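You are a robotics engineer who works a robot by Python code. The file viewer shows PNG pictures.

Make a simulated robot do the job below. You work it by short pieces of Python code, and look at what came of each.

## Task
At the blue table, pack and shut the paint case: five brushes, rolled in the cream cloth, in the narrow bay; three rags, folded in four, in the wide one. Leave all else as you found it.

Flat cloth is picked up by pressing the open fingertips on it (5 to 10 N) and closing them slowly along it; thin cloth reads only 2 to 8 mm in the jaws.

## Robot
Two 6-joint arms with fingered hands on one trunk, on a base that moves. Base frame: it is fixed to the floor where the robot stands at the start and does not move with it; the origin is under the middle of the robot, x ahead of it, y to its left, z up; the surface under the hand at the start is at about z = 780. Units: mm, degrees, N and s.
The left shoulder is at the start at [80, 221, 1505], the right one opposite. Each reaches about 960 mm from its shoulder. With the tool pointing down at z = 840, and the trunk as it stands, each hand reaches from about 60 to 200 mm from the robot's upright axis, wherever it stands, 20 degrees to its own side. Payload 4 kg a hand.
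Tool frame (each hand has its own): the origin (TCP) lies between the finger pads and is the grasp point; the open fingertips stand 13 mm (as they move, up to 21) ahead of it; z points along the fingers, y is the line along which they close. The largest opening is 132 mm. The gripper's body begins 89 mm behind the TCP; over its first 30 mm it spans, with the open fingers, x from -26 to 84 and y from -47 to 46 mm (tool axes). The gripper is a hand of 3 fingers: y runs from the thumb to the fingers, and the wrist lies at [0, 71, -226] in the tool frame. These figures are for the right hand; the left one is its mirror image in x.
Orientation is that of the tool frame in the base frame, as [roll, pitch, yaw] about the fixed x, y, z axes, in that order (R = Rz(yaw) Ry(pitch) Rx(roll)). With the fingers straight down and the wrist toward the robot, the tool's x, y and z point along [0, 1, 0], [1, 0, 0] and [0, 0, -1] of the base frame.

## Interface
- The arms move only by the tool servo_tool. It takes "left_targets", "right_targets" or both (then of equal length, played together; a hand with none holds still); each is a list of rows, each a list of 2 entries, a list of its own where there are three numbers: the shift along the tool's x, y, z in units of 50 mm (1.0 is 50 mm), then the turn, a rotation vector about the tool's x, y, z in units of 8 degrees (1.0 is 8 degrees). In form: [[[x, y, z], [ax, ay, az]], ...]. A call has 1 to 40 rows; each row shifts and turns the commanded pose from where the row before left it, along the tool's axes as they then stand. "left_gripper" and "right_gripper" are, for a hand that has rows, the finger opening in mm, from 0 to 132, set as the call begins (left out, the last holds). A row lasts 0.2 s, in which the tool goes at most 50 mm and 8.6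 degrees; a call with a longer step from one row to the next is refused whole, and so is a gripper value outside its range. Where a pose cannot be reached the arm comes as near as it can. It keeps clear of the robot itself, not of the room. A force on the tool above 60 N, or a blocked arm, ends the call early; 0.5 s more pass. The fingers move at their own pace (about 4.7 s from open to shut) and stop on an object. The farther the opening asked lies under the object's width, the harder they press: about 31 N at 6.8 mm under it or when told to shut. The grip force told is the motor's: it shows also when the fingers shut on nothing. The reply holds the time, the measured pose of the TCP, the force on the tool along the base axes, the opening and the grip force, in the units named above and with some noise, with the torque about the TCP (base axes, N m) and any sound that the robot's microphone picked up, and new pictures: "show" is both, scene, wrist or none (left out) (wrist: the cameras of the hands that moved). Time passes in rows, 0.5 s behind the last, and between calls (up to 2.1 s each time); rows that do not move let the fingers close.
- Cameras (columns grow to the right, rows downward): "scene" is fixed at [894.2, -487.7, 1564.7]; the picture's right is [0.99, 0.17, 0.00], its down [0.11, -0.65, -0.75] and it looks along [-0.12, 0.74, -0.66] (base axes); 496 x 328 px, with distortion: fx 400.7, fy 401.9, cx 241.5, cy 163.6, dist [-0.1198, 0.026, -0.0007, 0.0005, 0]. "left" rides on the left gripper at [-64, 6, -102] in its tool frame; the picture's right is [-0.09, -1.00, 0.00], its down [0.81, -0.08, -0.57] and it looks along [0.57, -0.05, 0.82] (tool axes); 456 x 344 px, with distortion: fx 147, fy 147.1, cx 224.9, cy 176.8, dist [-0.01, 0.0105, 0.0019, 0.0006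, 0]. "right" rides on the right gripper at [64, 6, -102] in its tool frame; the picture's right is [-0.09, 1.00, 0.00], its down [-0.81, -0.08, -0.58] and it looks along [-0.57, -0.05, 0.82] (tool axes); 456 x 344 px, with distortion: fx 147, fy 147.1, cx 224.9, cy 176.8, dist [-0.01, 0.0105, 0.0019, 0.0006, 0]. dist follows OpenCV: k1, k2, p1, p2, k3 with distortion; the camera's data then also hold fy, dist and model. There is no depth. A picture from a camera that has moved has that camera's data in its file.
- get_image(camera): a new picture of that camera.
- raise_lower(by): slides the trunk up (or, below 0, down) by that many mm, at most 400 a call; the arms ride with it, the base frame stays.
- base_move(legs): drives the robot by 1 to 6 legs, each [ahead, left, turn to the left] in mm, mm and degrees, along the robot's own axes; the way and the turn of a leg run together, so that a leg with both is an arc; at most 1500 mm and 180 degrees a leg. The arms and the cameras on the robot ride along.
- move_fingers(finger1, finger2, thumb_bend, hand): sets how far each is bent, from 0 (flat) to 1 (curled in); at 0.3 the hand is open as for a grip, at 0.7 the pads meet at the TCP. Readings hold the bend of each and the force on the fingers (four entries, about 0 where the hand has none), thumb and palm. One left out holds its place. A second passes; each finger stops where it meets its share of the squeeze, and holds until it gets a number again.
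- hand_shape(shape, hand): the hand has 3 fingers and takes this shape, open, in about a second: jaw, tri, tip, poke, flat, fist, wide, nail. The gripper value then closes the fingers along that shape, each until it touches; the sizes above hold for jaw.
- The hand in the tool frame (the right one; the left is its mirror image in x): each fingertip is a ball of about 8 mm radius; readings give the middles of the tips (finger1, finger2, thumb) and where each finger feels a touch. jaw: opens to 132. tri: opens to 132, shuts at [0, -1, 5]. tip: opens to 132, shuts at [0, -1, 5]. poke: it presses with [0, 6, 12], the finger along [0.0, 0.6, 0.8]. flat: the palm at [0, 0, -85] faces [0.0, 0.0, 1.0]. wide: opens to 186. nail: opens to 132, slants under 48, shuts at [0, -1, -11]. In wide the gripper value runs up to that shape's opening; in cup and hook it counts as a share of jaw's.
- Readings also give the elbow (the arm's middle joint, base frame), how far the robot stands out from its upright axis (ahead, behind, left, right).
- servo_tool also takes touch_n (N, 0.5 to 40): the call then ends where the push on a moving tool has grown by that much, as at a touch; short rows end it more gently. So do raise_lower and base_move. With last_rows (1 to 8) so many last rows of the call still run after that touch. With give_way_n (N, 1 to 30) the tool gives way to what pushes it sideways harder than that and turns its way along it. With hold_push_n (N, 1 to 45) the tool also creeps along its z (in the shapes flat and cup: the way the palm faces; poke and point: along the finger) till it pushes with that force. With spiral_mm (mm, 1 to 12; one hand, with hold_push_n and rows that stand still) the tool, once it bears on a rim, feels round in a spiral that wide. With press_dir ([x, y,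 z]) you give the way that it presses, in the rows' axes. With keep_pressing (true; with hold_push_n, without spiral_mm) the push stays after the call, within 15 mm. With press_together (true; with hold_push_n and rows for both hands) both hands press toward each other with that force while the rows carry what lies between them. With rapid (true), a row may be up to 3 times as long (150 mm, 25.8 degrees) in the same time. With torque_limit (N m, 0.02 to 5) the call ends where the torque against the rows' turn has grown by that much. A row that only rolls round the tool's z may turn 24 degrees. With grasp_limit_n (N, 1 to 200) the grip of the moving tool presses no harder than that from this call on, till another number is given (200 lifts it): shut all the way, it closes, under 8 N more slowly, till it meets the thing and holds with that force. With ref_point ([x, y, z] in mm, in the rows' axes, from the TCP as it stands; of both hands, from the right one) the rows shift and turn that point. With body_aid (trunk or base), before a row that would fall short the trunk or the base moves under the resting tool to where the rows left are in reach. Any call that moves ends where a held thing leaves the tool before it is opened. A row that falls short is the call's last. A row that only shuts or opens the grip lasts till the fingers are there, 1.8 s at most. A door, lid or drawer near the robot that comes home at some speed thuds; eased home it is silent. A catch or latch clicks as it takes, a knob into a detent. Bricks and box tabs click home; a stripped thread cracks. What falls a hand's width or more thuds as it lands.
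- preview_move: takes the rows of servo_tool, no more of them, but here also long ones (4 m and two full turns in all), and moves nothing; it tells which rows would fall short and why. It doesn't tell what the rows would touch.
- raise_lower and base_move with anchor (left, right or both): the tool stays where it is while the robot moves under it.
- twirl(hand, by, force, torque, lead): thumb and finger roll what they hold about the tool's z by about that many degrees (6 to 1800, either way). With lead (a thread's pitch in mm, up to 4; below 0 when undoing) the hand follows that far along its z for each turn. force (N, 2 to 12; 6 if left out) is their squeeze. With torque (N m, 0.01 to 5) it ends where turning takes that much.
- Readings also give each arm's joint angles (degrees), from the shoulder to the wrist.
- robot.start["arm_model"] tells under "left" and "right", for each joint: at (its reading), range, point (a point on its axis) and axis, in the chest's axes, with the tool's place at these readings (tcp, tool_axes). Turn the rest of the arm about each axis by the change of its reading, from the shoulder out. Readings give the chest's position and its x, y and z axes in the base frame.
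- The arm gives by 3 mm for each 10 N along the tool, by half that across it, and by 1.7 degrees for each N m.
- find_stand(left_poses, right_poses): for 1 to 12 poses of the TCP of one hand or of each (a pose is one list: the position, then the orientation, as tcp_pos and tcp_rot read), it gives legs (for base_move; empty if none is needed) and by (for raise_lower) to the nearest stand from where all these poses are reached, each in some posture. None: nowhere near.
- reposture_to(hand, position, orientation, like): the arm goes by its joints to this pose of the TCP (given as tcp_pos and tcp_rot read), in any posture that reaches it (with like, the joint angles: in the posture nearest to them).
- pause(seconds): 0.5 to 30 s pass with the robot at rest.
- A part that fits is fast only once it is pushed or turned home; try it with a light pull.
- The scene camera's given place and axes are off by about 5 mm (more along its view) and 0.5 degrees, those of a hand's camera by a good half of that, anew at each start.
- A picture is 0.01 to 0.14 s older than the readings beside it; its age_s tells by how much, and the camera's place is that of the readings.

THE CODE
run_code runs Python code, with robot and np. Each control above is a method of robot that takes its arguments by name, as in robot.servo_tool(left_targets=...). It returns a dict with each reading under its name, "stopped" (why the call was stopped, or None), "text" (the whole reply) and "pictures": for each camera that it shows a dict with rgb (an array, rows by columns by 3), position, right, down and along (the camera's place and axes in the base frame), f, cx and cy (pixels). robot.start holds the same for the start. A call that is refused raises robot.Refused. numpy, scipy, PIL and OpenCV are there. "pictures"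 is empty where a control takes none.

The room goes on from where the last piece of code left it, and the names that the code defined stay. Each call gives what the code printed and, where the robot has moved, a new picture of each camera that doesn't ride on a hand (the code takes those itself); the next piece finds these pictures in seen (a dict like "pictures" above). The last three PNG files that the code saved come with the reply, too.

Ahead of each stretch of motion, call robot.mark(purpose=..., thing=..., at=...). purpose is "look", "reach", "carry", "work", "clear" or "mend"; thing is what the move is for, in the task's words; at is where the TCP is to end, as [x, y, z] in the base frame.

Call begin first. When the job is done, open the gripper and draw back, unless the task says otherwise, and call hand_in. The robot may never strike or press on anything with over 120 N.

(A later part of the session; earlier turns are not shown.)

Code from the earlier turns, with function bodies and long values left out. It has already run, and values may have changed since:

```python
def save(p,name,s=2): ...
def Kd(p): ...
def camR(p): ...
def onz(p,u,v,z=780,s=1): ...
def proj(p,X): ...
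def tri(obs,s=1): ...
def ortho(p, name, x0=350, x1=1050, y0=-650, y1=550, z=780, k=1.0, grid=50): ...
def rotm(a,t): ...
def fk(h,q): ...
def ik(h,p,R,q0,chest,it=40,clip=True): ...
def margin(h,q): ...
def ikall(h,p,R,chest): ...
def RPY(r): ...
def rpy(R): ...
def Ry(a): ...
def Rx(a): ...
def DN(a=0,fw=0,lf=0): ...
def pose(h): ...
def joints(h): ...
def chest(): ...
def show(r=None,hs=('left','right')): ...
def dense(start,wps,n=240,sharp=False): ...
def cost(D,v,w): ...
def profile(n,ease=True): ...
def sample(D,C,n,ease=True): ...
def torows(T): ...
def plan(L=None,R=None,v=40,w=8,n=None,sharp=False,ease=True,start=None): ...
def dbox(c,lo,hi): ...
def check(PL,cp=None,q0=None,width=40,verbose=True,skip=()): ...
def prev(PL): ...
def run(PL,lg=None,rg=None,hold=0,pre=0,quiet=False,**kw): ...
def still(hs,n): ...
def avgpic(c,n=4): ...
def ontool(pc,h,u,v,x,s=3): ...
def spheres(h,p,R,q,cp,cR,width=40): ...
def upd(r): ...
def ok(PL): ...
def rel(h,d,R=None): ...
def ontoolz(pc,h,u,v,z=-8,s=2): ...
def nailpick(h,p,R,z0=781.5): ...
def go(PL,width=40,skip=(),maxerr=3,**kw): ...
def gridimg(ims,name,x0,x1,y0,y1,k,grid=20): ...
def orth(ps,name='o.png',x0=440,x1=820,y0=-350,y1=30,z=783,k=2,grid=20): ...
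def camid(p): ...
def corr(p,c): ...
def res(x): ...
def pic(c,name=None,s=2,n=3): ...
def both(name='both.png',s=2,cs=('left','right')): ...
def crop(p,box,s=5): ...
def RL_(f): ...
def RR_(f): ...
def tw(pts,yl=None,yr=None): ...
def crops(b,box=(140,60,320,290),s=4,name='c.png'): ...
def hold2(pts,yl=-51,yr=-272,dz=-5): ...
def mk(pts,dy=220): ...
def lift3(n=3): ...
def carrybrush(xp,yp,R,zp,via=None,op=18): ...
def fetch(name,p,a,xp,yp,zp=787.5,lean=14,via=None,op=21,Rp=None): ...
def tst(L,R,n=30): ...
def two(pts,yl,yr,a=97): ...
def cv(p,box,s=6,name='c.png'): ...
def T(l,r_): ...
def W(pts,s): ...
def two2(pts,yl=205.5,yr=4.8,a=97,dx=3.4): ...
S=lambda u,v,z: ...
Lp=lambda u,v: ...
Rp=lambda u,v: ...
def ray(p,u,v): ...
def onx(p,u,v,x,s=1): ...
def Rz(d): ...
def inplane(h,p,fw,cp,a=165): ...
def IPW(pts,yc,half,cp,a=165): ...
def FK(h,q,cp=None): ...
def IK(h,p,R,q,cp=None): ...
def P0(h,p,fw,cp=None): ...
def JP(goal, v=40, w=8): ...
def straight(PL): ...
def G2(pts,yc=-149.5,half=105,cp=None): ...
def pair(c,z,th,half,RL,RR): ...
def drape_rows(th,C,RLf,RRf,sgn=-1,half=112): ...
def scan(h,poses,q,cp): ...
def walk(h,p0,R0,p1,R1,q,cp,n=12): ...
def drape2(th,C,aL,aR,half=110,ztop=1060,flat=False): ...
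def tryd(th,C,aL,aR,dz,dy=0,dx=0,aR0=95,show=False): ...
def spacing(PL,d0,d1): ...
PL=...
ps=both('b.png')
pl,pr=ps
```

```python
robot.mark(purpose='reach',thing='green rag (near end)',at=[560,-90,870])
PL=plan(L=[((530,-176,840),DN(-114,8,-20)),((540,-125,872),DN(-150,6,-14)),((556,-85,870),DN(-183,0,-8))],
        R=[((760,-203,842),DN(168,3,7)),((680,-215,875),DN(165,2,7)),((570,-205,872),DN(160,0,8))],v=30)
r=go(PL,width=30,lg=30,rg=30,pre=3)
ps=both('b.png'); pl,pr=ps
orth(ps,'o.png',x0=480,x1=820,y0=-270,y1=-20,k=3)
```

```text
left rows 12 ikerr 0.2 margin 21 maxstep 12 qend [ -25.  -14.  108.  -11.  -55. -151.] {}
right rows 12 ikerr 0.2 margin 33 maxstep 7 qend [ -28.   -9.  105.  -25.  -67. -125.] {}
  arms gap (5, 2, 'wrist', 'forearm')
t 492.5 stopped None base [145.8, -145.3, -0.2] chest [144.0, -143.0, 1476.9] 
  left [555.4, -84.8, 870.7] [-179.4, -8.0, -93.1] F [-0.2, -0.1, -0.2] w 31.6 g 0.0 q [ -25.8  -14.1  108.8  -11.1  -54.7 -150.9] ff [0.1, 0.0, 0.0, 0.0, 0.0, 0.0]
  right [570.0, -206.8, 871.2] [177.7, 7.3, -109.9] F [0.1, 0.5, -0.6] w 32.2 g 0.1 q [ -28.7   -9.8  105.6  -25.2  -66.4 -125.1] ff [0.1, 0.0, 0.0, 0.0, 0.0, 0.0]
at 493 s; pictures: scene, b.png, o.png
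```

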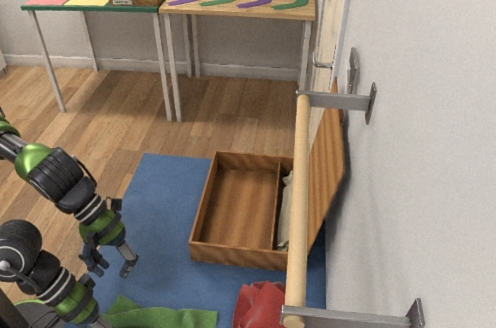

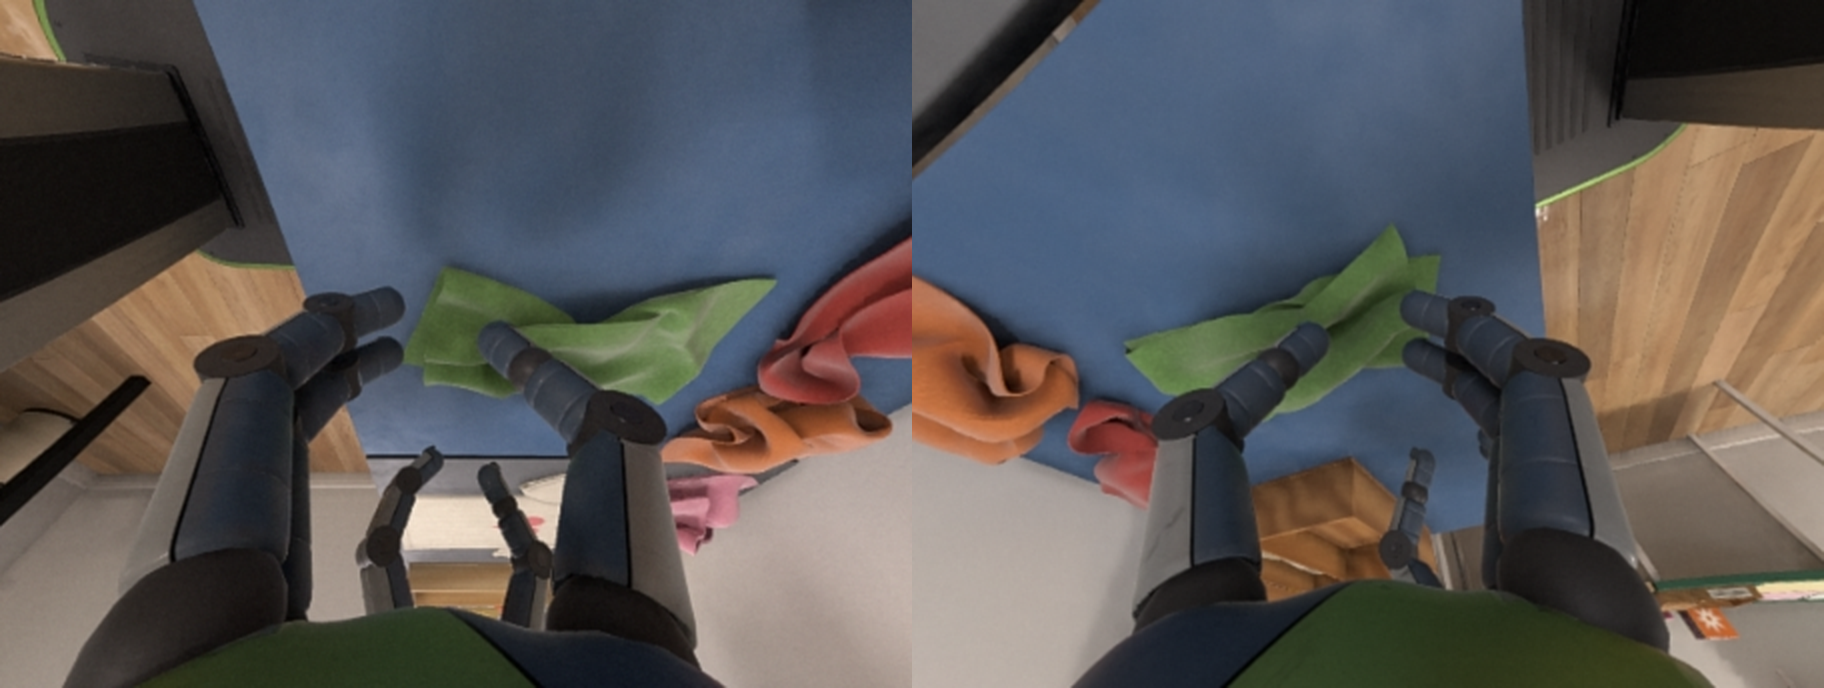

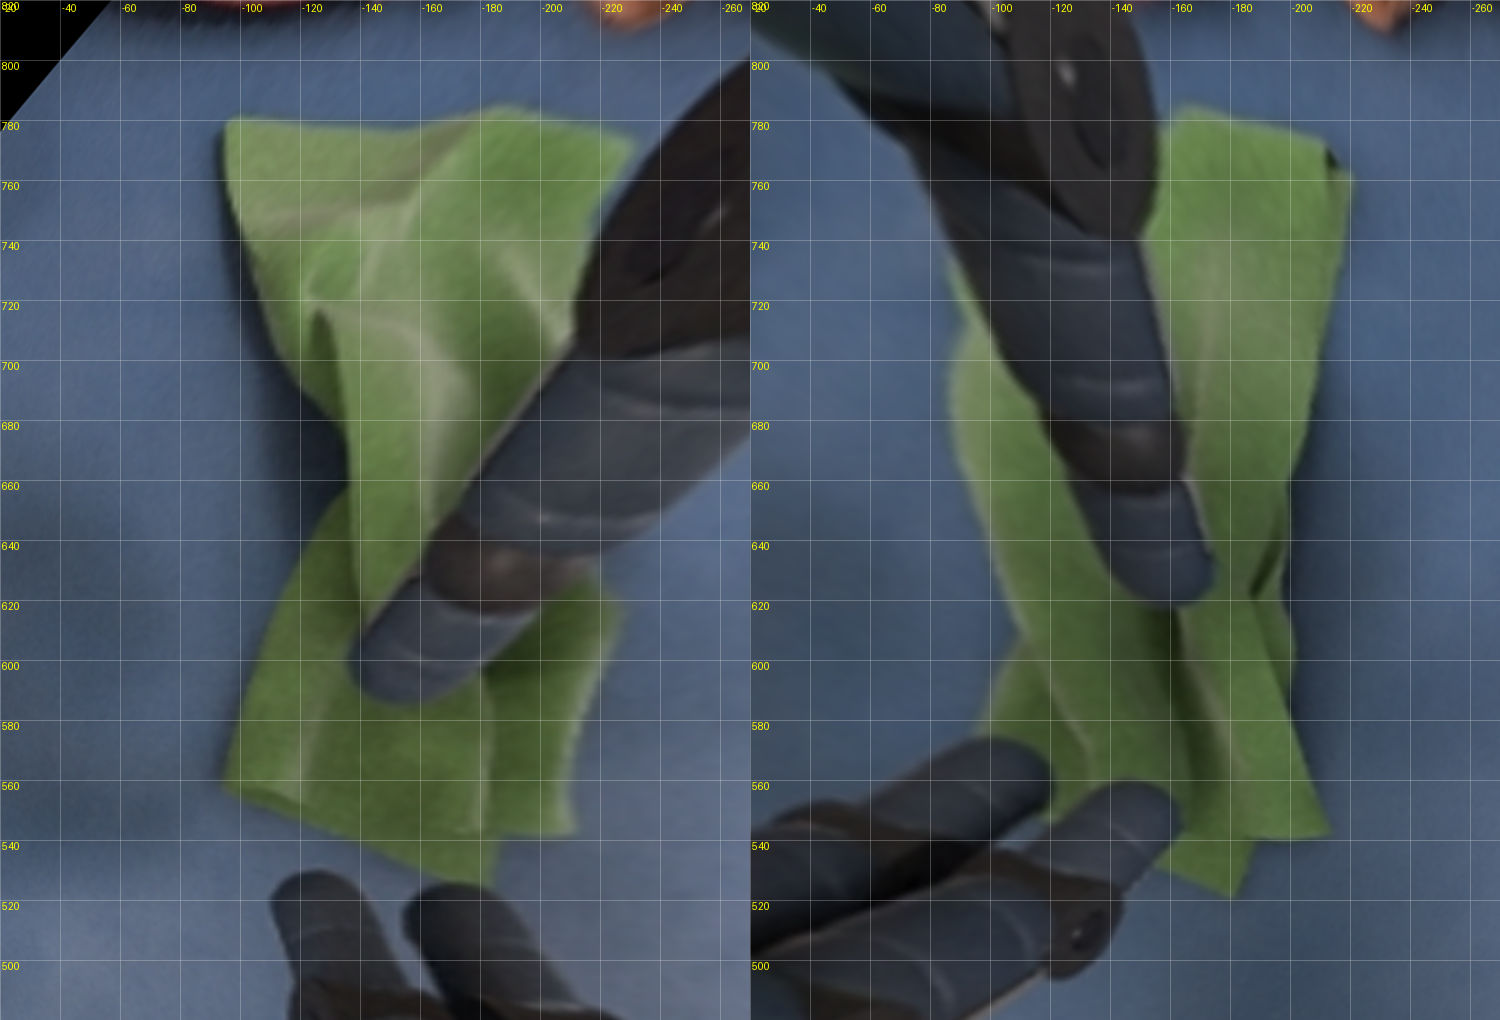

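```python
def pinch(hs,push=7,lim=25,n=7):
    Z=[[[0,0,0],[0,0,0]]]
    kw={h+'_targets':Z*n for h in hs}; kw.update({h+'_gripper':0 for h in hs})
    r=robot.servo_tool(**{h+'_targets':Z*2 for h in hs},hold_push_n=push); upd(r)
    r=robot.servo_tool(hold_push_n=push,grasp_limit_n=lim,**kw); upd(r)
    for h in hs: print(h,r[h+'_tcp_pos'],'F',r[h+'_mean force'],'w',r[h+'_width'],r[h+'_gripper_force'],r[h+'_fingertips'],r[h+'_finger forces'])
    return r
robot.mark(purpose='reach',thing='green rag (near end, by the fold)',at=[561,-121,796])
PL=plan(L=[((561,-118,828),DN(-190,0,-4)),((561,-121,808),DN(-190,0,-3))],R=[((555,-222,868),DN(160,0,12))],v=22)
r=go(PL,width=32,lg=32,rg=38,quiet=True)
PL=plan(L=[((561,-121,792),DN(-190,0,-3))],v=8)
r=run(PL,touch_n=3)
robot.mark(purpose='work',thing='green rag',at=[561,-121,795])
r=pinch(['left'])
ps=both('b.png'); pl,pr=ps
orth(ps,'o.png',x0=480,x1=820,y0=-270,y1=-20,k=3)
```

```text
left rows 5 ikerr 0.2 margin 21 maxstep 4 qend [ -32.   -8.   93.  -17.  -47. -149.] {}
right rows 5 ikerr 0.2 margin 39 maxstep 1 qend [ -24.  -13.  108.  -19.  -62. -128.] {}
  arms gap (-6, 3, 'wrist', 'wrist')
t 495.5 stopped stopped in row 2 (left hand): the force on the tool changed by as much as was asked; the commanded pose now lies on the row's line, as far along as the tool got base [145.8, -145.3, -0.2] chest [144.4, -143.2, 1476.8] 
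  left [561.3, -121.3, 795.5] [-179.4, -3.0, -99.9] F [0.0, 1.1, 2.0] w 32.8 g 0.0 q [ -32.9   -8.2   91.2  -18.1  -45.3 -147.2] ff [1.7, 0.0, 0.0, 0.0, 0.0, 0.0]
left [561.0, -121.6, 794.2] F [-0.57, 0.66, 5.92] w 0.9 25.1 [[-12.1, 3.1, 4.0], [11.4, 3.9, 3.9], [0.5, -9.4, 2.6]] [0.0, 0.1, 0.0, 0.0, 0.0, 0.0]
at 501 s; pictures: scene, b.png, o.png
```

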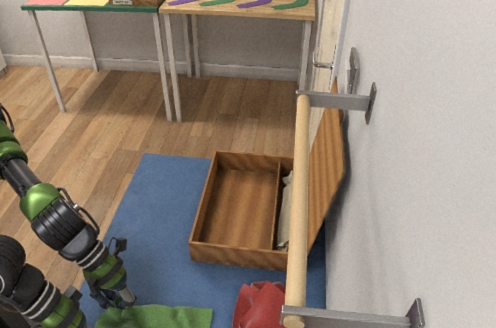

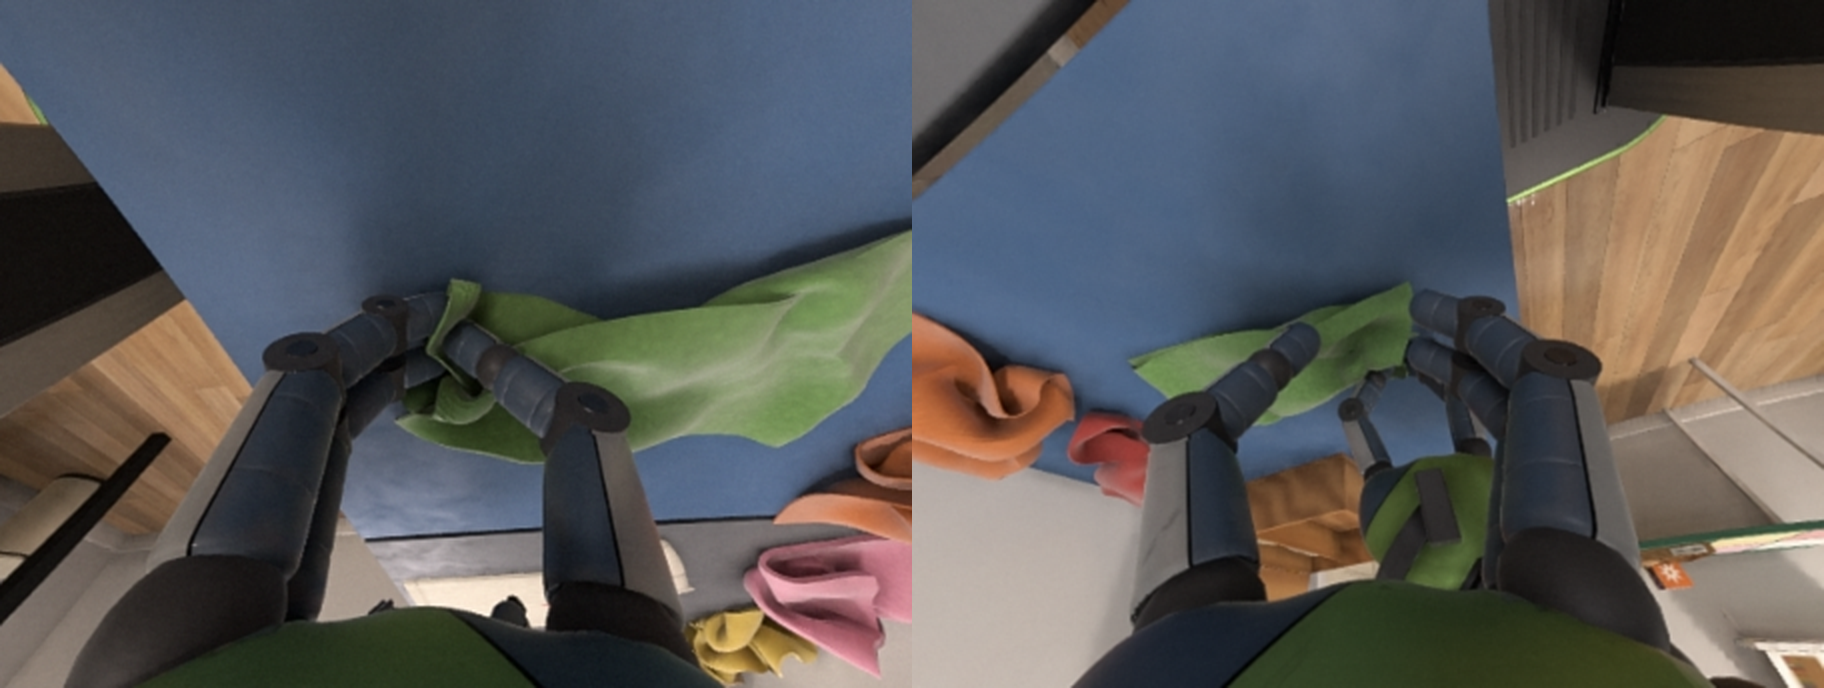

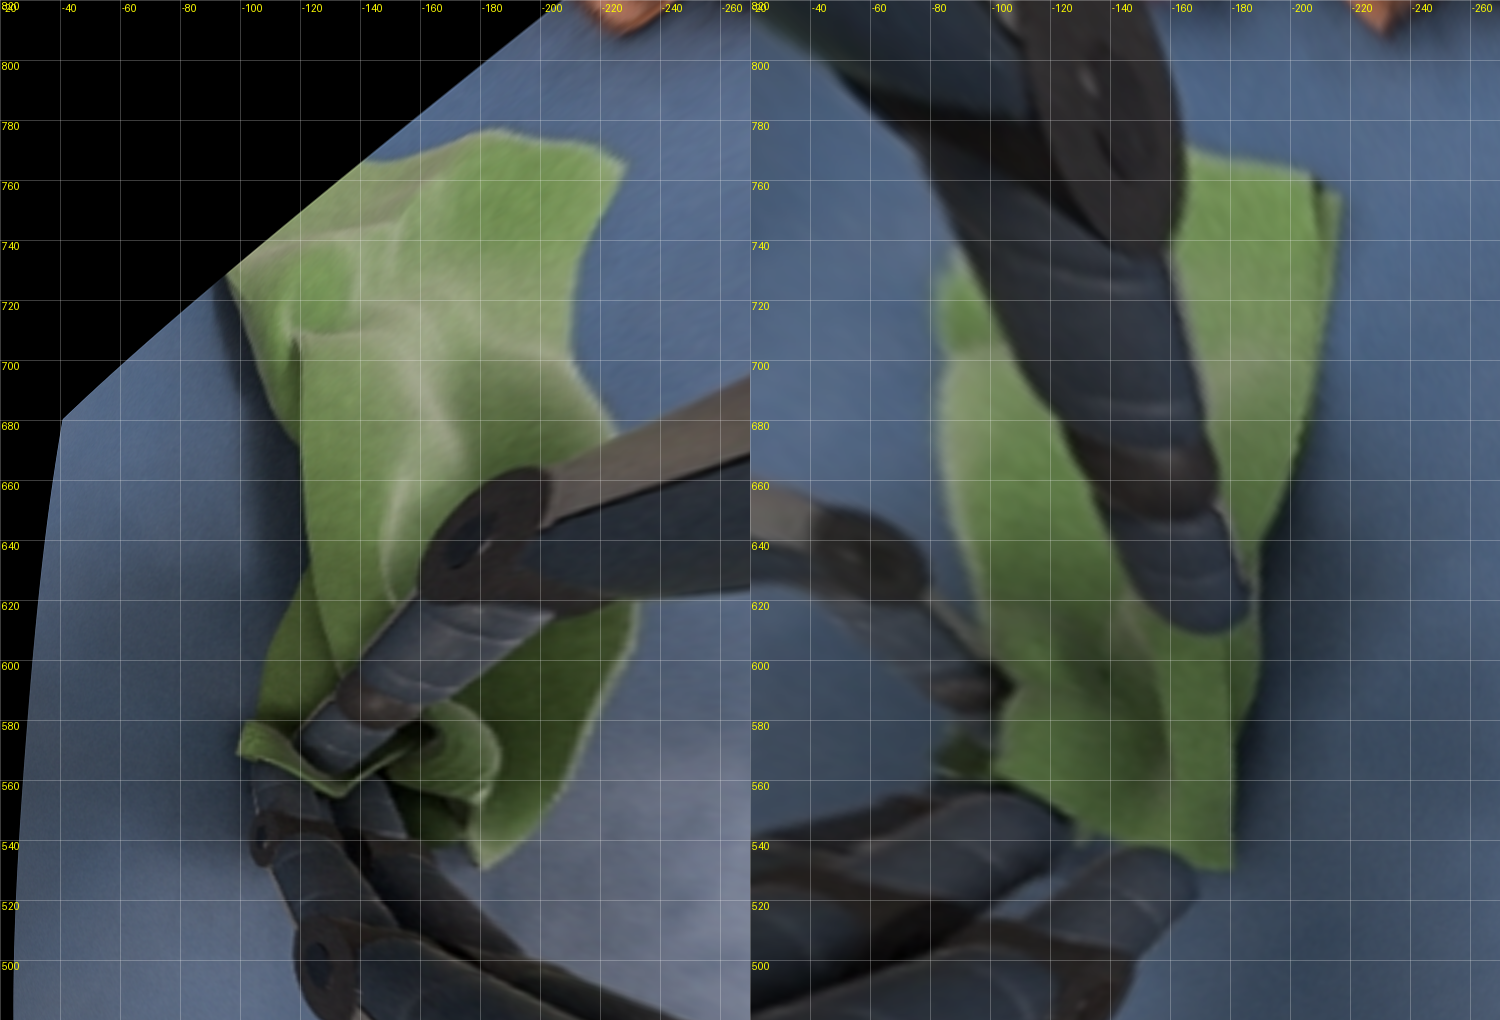

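```python
cv(pl,(180,125,300,245),8,'c.png')
cv(pr,(170,125,280,215),9,'c2.png')
s=pic('scene'); cv(s,(80,270,230,328),7,'s.png')
```

```text
at 501 s; pictures: c.png, c2.png, s.png
```

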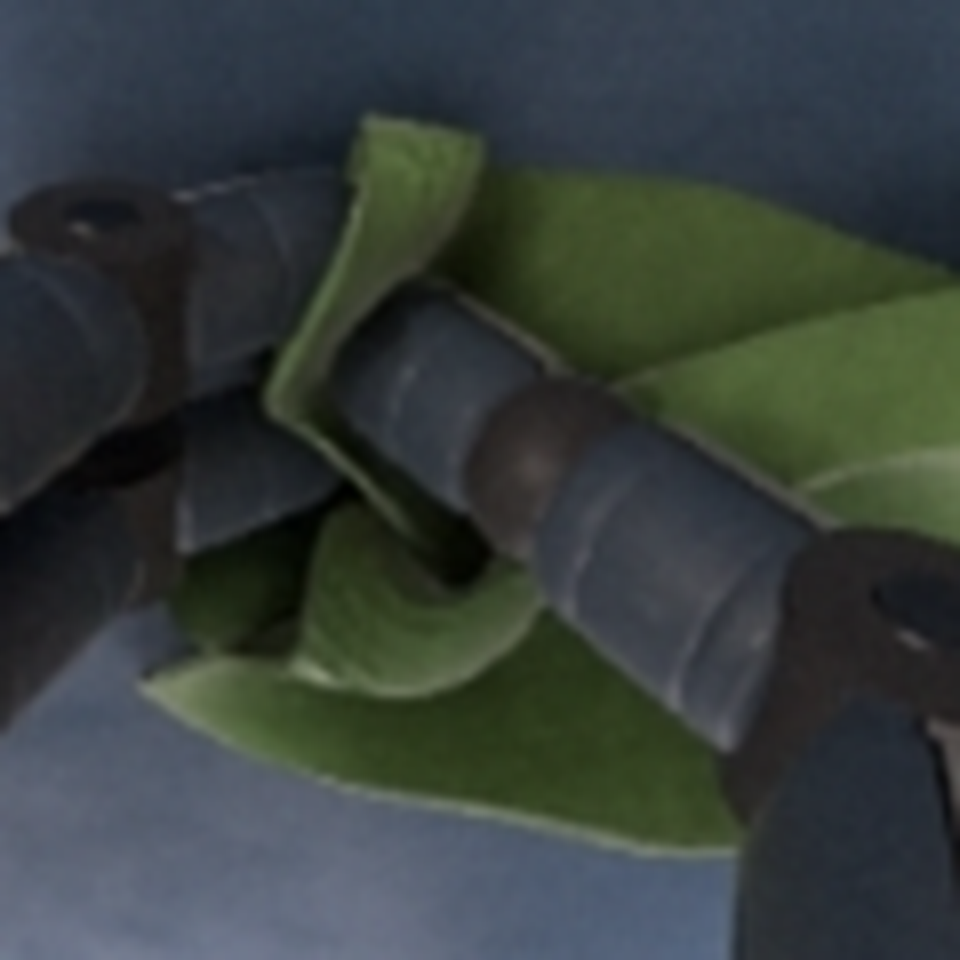

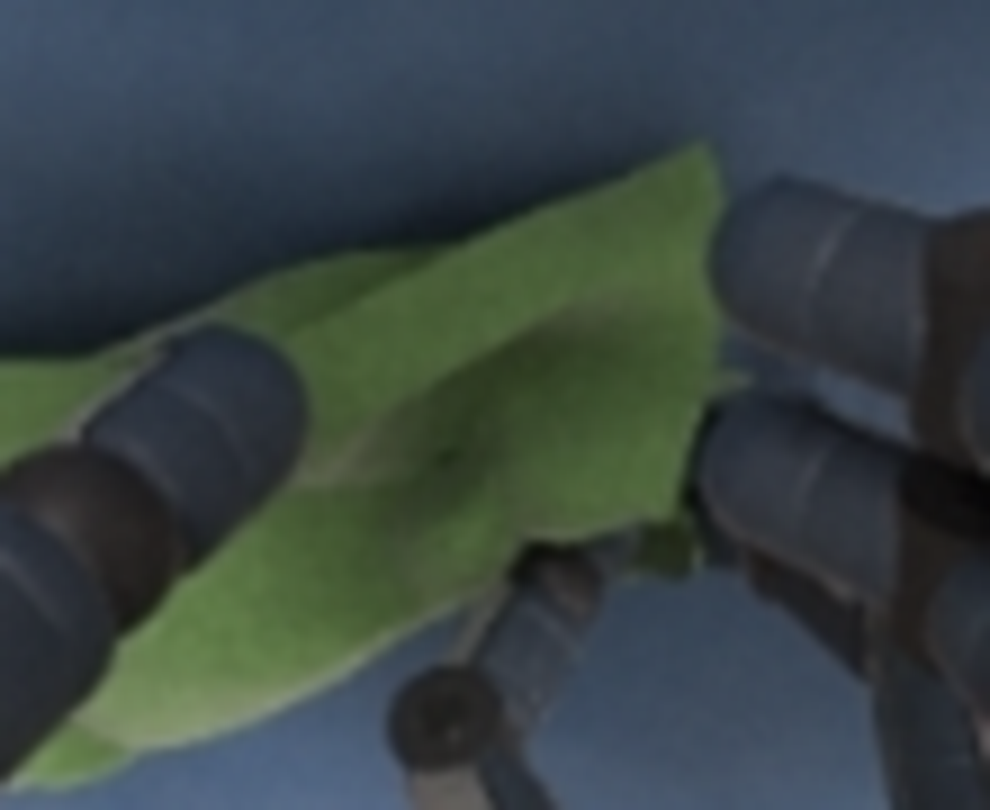

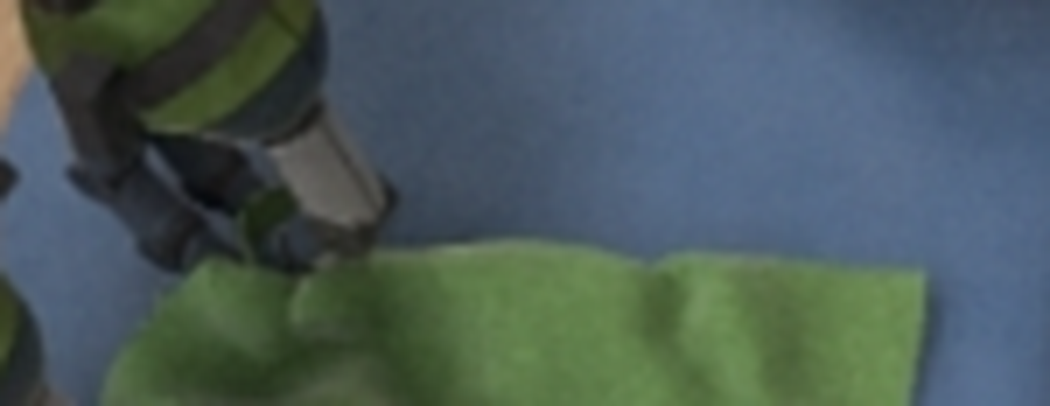

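```python
robot.mark(purpose='mend',thing='green rag (far end)',at=[752,-105,850])
PL=plan(L=[((561,-119,840),DN(-190,0,-6)),((650,-105,875),DN(-185,0,-7)),((752,-103,855),DN(-181,0,-8))],
        R=[((570,-222,872),DN(162,0,11)),((655,-212,878),DN(168,0,9)),((745,-200,855),DN(174,0,8))],v=32)
r=go(PL,width=34,lg=34,rg=36,pre=3)
ps=both('b.png'); pl,pr=ps
orth(ps,'o.png',x0=480,x1=840,y0=-270,y1=-20,k=3)
```

```text
left rows 10 ikerr 0.3 margin 14 maxstep 7 qend [ -17.   17.   71.   -6.  -47. -158.] {}
right rows 10 ikerr 0.1 margin 22 maxstep 6 qend [ -17.   16.   73.  -11.  -50. -150.] {}
  arms gap (-9, 10, 'wrist', 'wrist')
t 505.8 stopped None base [145.7, -145.3, -0.2] chest [145.9, -143.2, 1476.9] 
  left [752.0, -103.5, 851.3] [179.6, -7.8, -91.1] F [-0.7, -0.4, 0.1] w 35.7 g 0.0 q [ -17.8   16.1   71.7   -6.6  -47.9 -157.7] ff [0.1, 0.0, 0.1, 0.1, 0.0, 0.0]
  right [745.6, -200.1, 855.1] [179.3, 8.0, -96.0] F [0.0, 0.4, -1.4] w 35.7 g 0.0 q [ -17.5   14.5   74.7  -11.4  -50.5 -149.7] ff [0.0, 0.0, 0.1, 0.0, 0.0, 0.0]
at 506 s; pictures: scene, b.png, o.png
```

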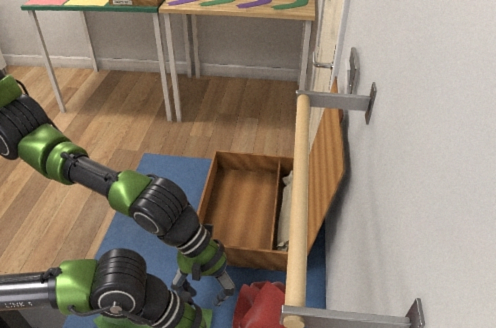

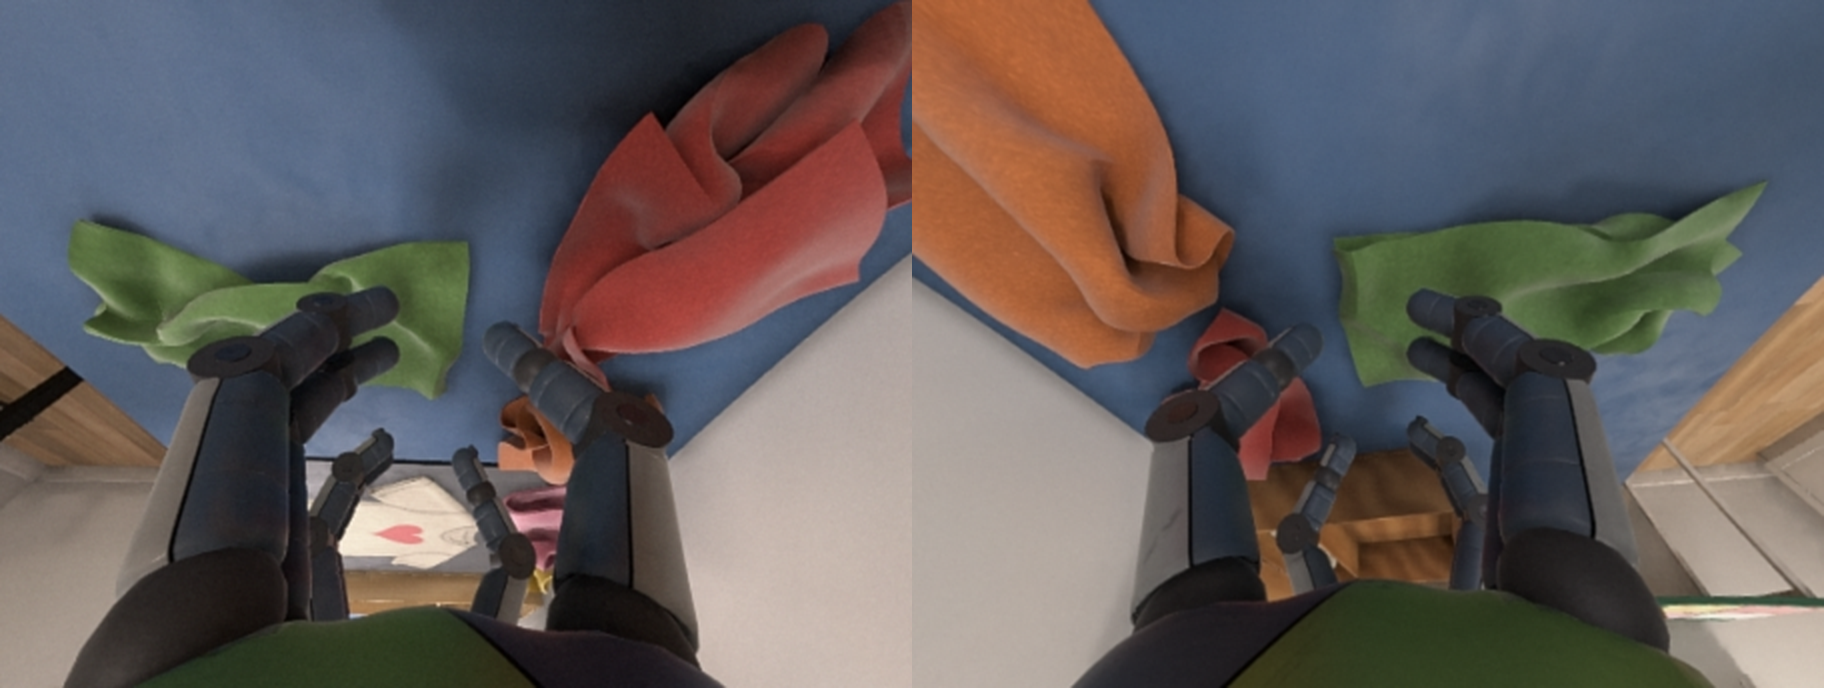

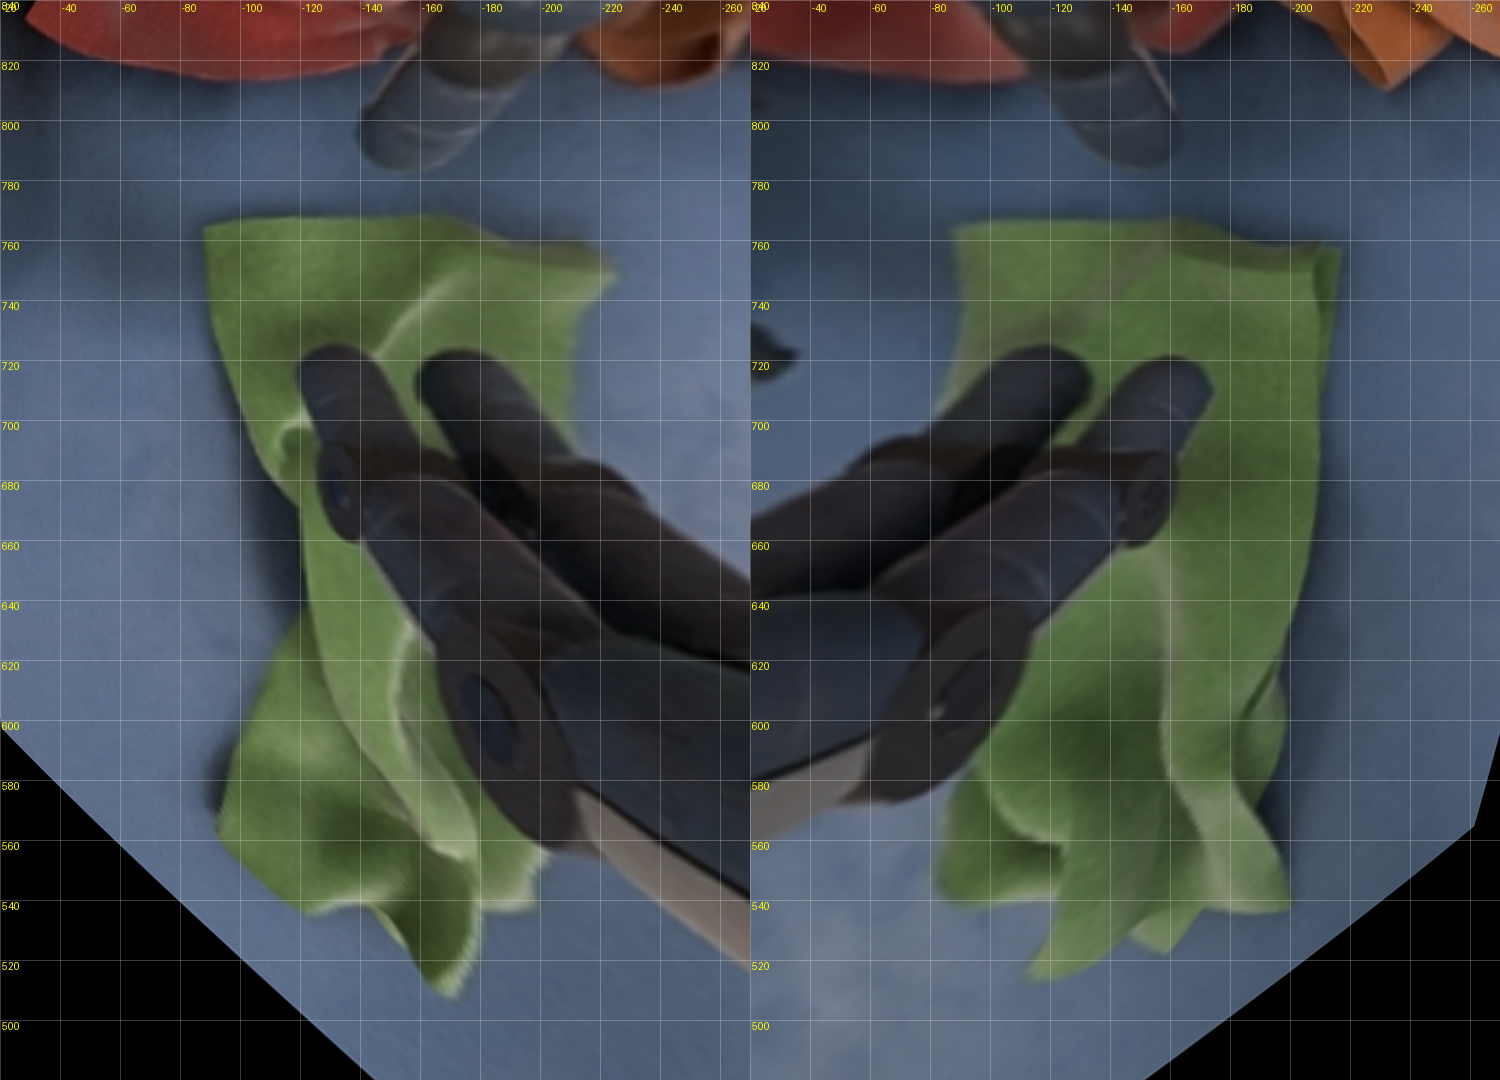

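```python
robot.mark(purpose='reach',thing='green rag (far end)',at=[755,-107,796])
PL=plan(L=[((755,-107,810),DN(-180,0,-3.5))],R=[((746,-197,810),DN(176,0,3.5))],v=20)
r=go(PL,width=36,lg=36,quiet=True)
PL=plan(L=[((755,-107,792),DN(-180,0,-3.5))],R=[((746,-197,792),DN(176,0,3.5))],v=8)
r=go(PL,width=36,touch_n=3)
robot.mark(purpose='work',thing='green rag',at=[755,-107,795])
r=pinch(['left','right'],push=7.5)
ps=both('b.png'); pl,pr=ps
cv(pl,(160,115,280,235),7,'c.png'); cv(pr,(180,115,300,235),7,'c2.png')
```

```text
left rows 3 ikerr 0.1 margin 16 maxstep 4 qend [ -20.   20.   59.  -16.  -41. -150.] {}
right rows 3 ikerr 0.1 margin 23 maxstep 4 qend [ -19.   18.   62.  -18.  -43. -146.] {}
  arms gap (-47, 3, 'wrist', 'wrist')
left rows 3 ikerr 0.1 margin 22 maxstep 2 qend [ -20.   21.   54.  -17.  -37. -148.] {}
right rows 3 ikerr 0.1 margin 26 maxstep 2 qend [ -19.   19.   57.  -19.  -40. -145.] {}
  arms gap (-47, 0, 'wrist', 'wrist')
t 508.3 stopped stopped in row 3 (right hand): the force on the tool changed by as much as was asked; the commanded pose now lies on the row's line, as far along as the tool got base [145.8, -145.3, -0.2] chest [146.8, -143.1, 1476.8] 
  left [755.9, -106.6, 796.6] [-179.8, -3.6, -89.8] F [0.2, 0.1, 0.4] w 36.5 g 0.0 q [ -20.1   20.    56.9  -17.   -38.9 -148.5] ff [0.0, 0.0, 0.0, 0.0, 0.0, 0.0]
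  right [747.0, -197.2, 797.2] [179.5, 3.5, -94.2] F [0.2, 0.6, -0.5] w 36.0 g 0.0 q [ -19.5   18.2   59.9  -18.5  -41.4 -145.4] ff [0.0, 0.0, 0.0, 0.0, 0.0, 0.0]
left [755.9, -107.4, 795.1] F [-0.42, -0.63, 6.66] w 0.0 24.5 [[-12.5, 10.2, 4.4], [12.3, 6.9, 4.9], [-0.4, -6.1, 4.1]] [0.1, 0.1, 0.0, 0.0, 0.0, 0.0]
right [746.6, -195.0, 795.6] F [-1.12, 2.82, 7.77] w 5.2 24.9 [[12.0, 14.9, 2.8], [-11.8, 10.8, 5.1], [-0.2, 0.4, 1.1]] [0.0, 0.1, 0.0, 0.0, 0.1, 0.0]
at 513 s; pictures: scene, b.png, c.png, c2.png
```

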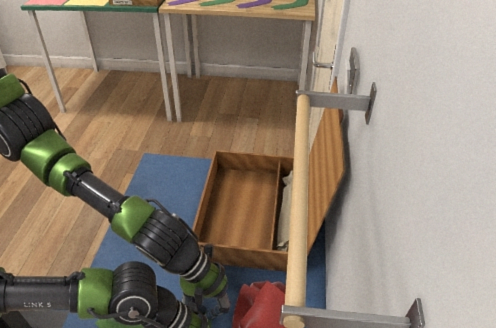

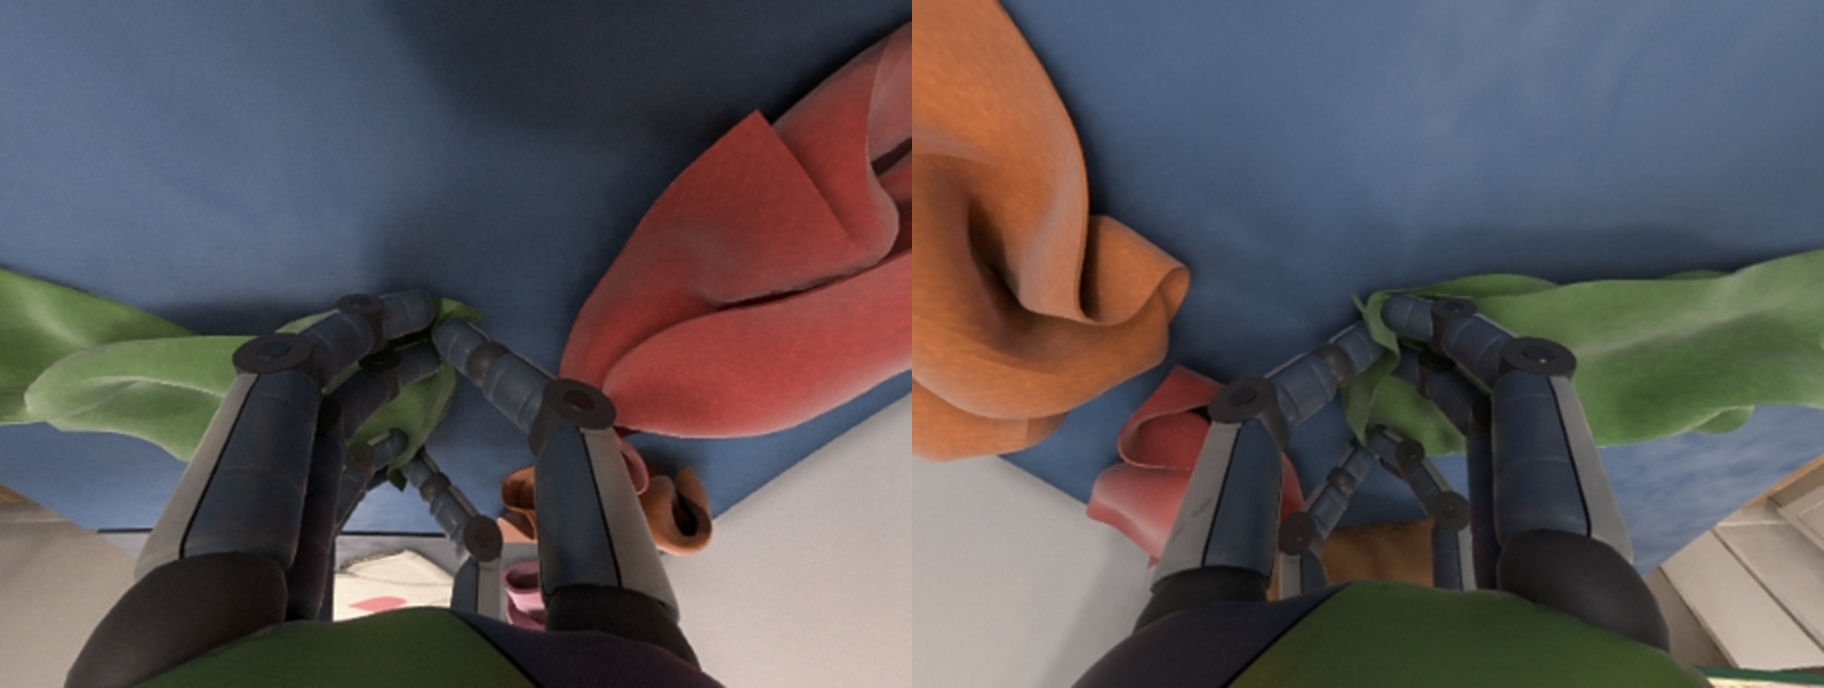

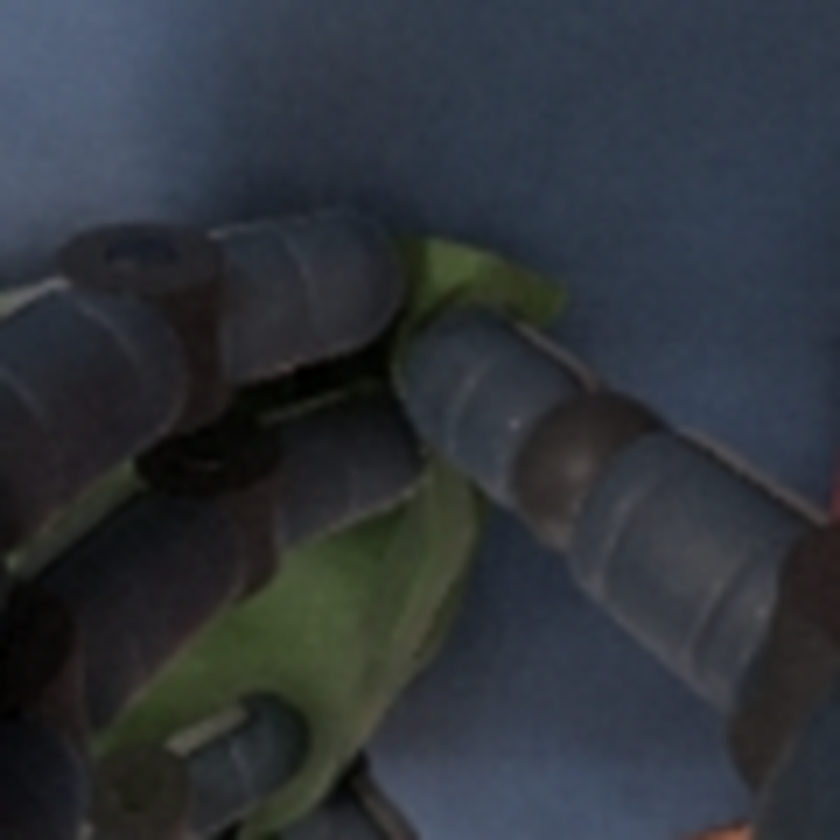

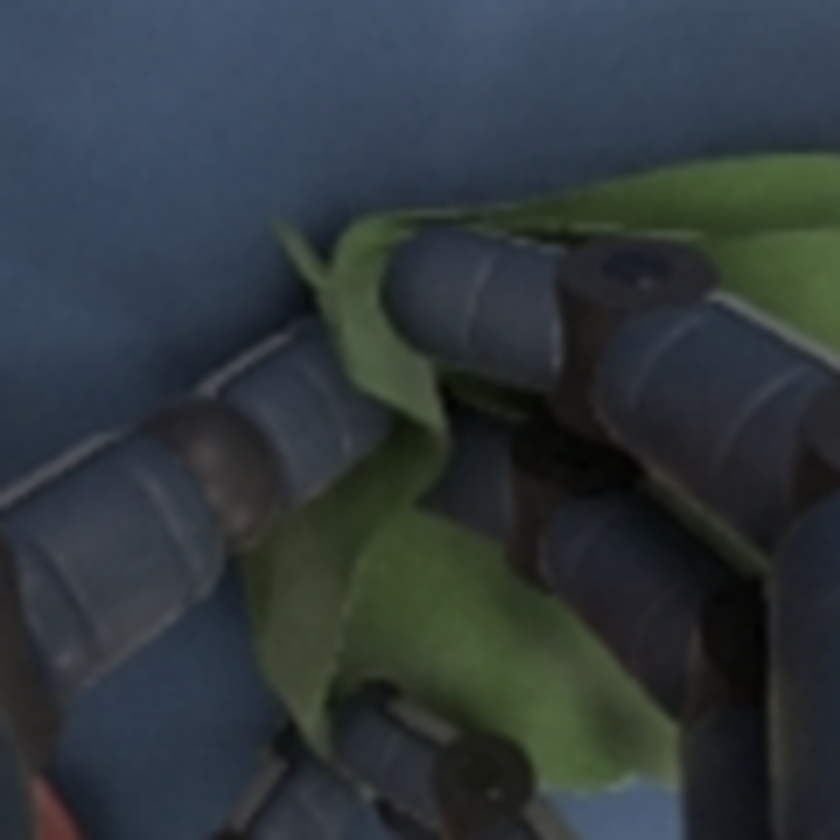

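```python
robot.mark(purpose='carry',thing='green rag',at=[730,-103,1112])
PL=plan(L=[((745,-105,880),DN(-179,2,-7)),((725,-103,1000),DN(-178,6,-8)),((735,-103,1112),DN(-178,10,-8))],
        R=[((740,-197,880),DN(176,2,7)),((725,-197,1000),DN(177,6,8)),((735,-197,1112),DN(178,10,8))],v=35)
r=go(PL,width=0)
ps=both('b.png'); pl,pr=ps
```

```text
left rows 11 ikerr 0.2 margin 15 maxstep 9 qend [ -20.   17.  112.  -12.  -81. -157.] {}
right rows 11 ikerr 0.2 margin 14 maxstep 9 qend [ -19.   17.  113.  -11.  -81. -158.] {}
  arms gap (-48, 0, 'wrist', 'wrist')
t 515.9 stopped None base [145.8, -145.3, -0.2] chest [146.1, -143.1, 1476.9] 
  left [735.2, -103.7, 1108.4] [-170.7, -8.4, -88.2] F [-0.5, -4.1, 0.4] w 0.0 g 24.6 q [ -20.7   16.5  113.4  -12.   -81.2 -157. ] ff [0.1, 0.1, 0.1, 0.1, 0.0, 0.0]
  right [733.6, -195.0, 1108.3] [-170.3, 8.2, -91.8] F [1.1, 4.4, -0.9] w 3.8 g 24.7 q [ -19.9   15.9  114.2  -11.3  -80.9 -158.1] ff [0.1, 0.0, 0.1, 0.0, 0.0, 0.0]
at 516 s; pictures: scene, b.png
```

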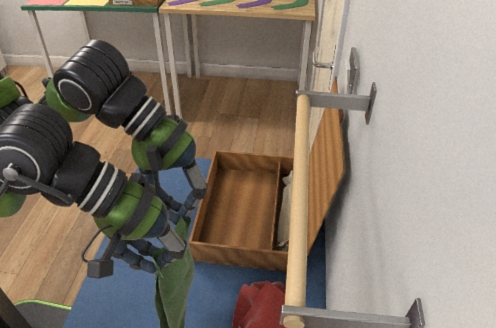

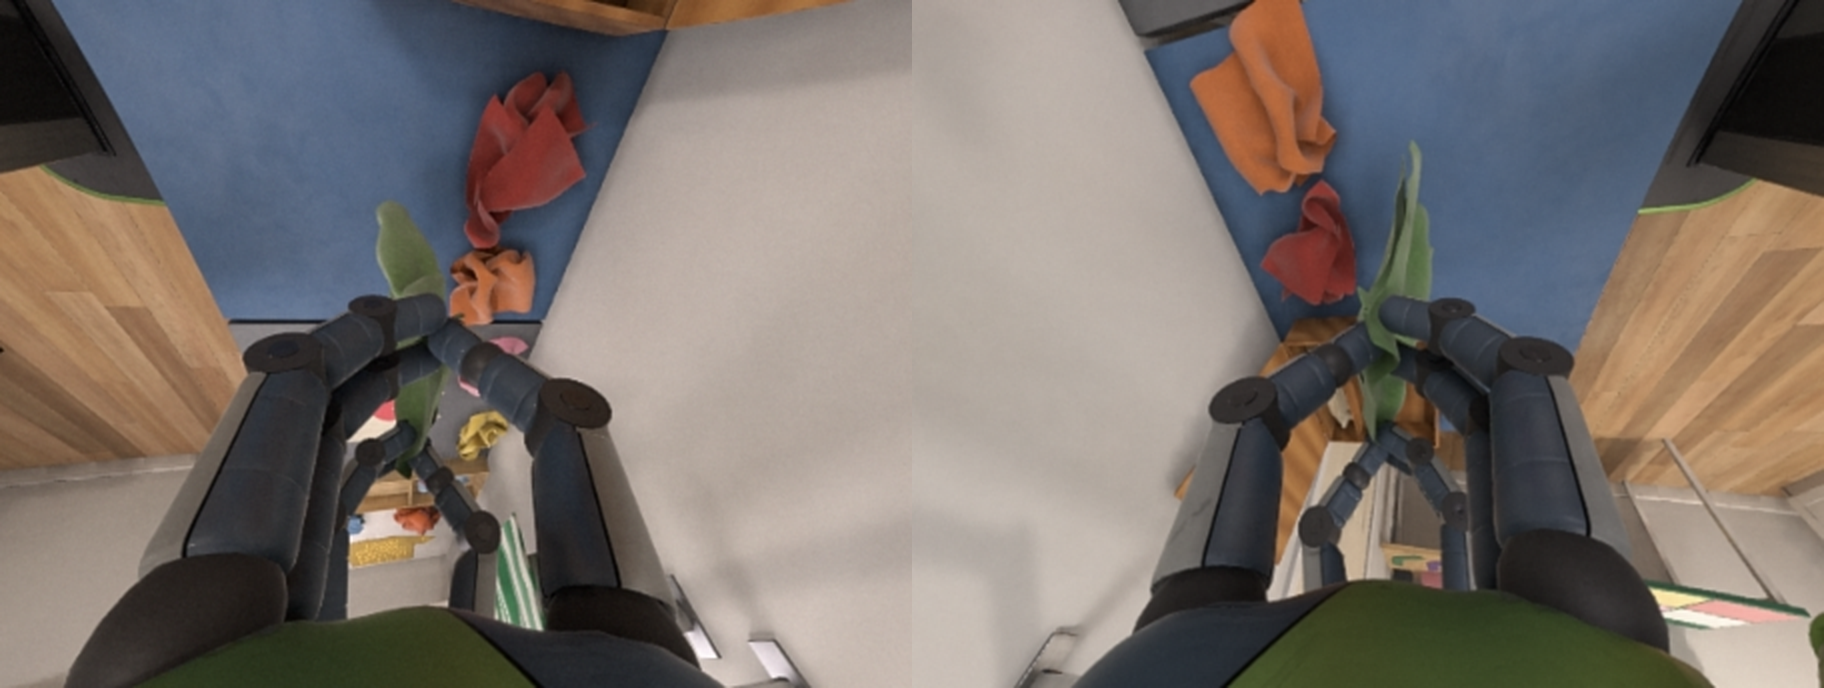

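```python
robot.mark(purpose='carry',thing='green rag',at=[735,318,1108])
r=robot.base_move(legs=[[-1.5,421,0]]); upd(r); print(r['stopped'],r['robot x, y, heading'] if 'robot x, y, heading' in r else '')
print(pose('left')[0].round(1),pose('right')[0].round(1),chest()[0])
ps=both('b.png'); pl,pr=ps
s=pic('scene','s.png',2)
```

```text
None [141.2, 281.7, -0.4]
[ 735.5  320.6 1108.5] [ 733.6  229.3 1108.1] [ 146.3  281.1 1476.9]
at 520 s; pictures: scene, b.png, s.png
```

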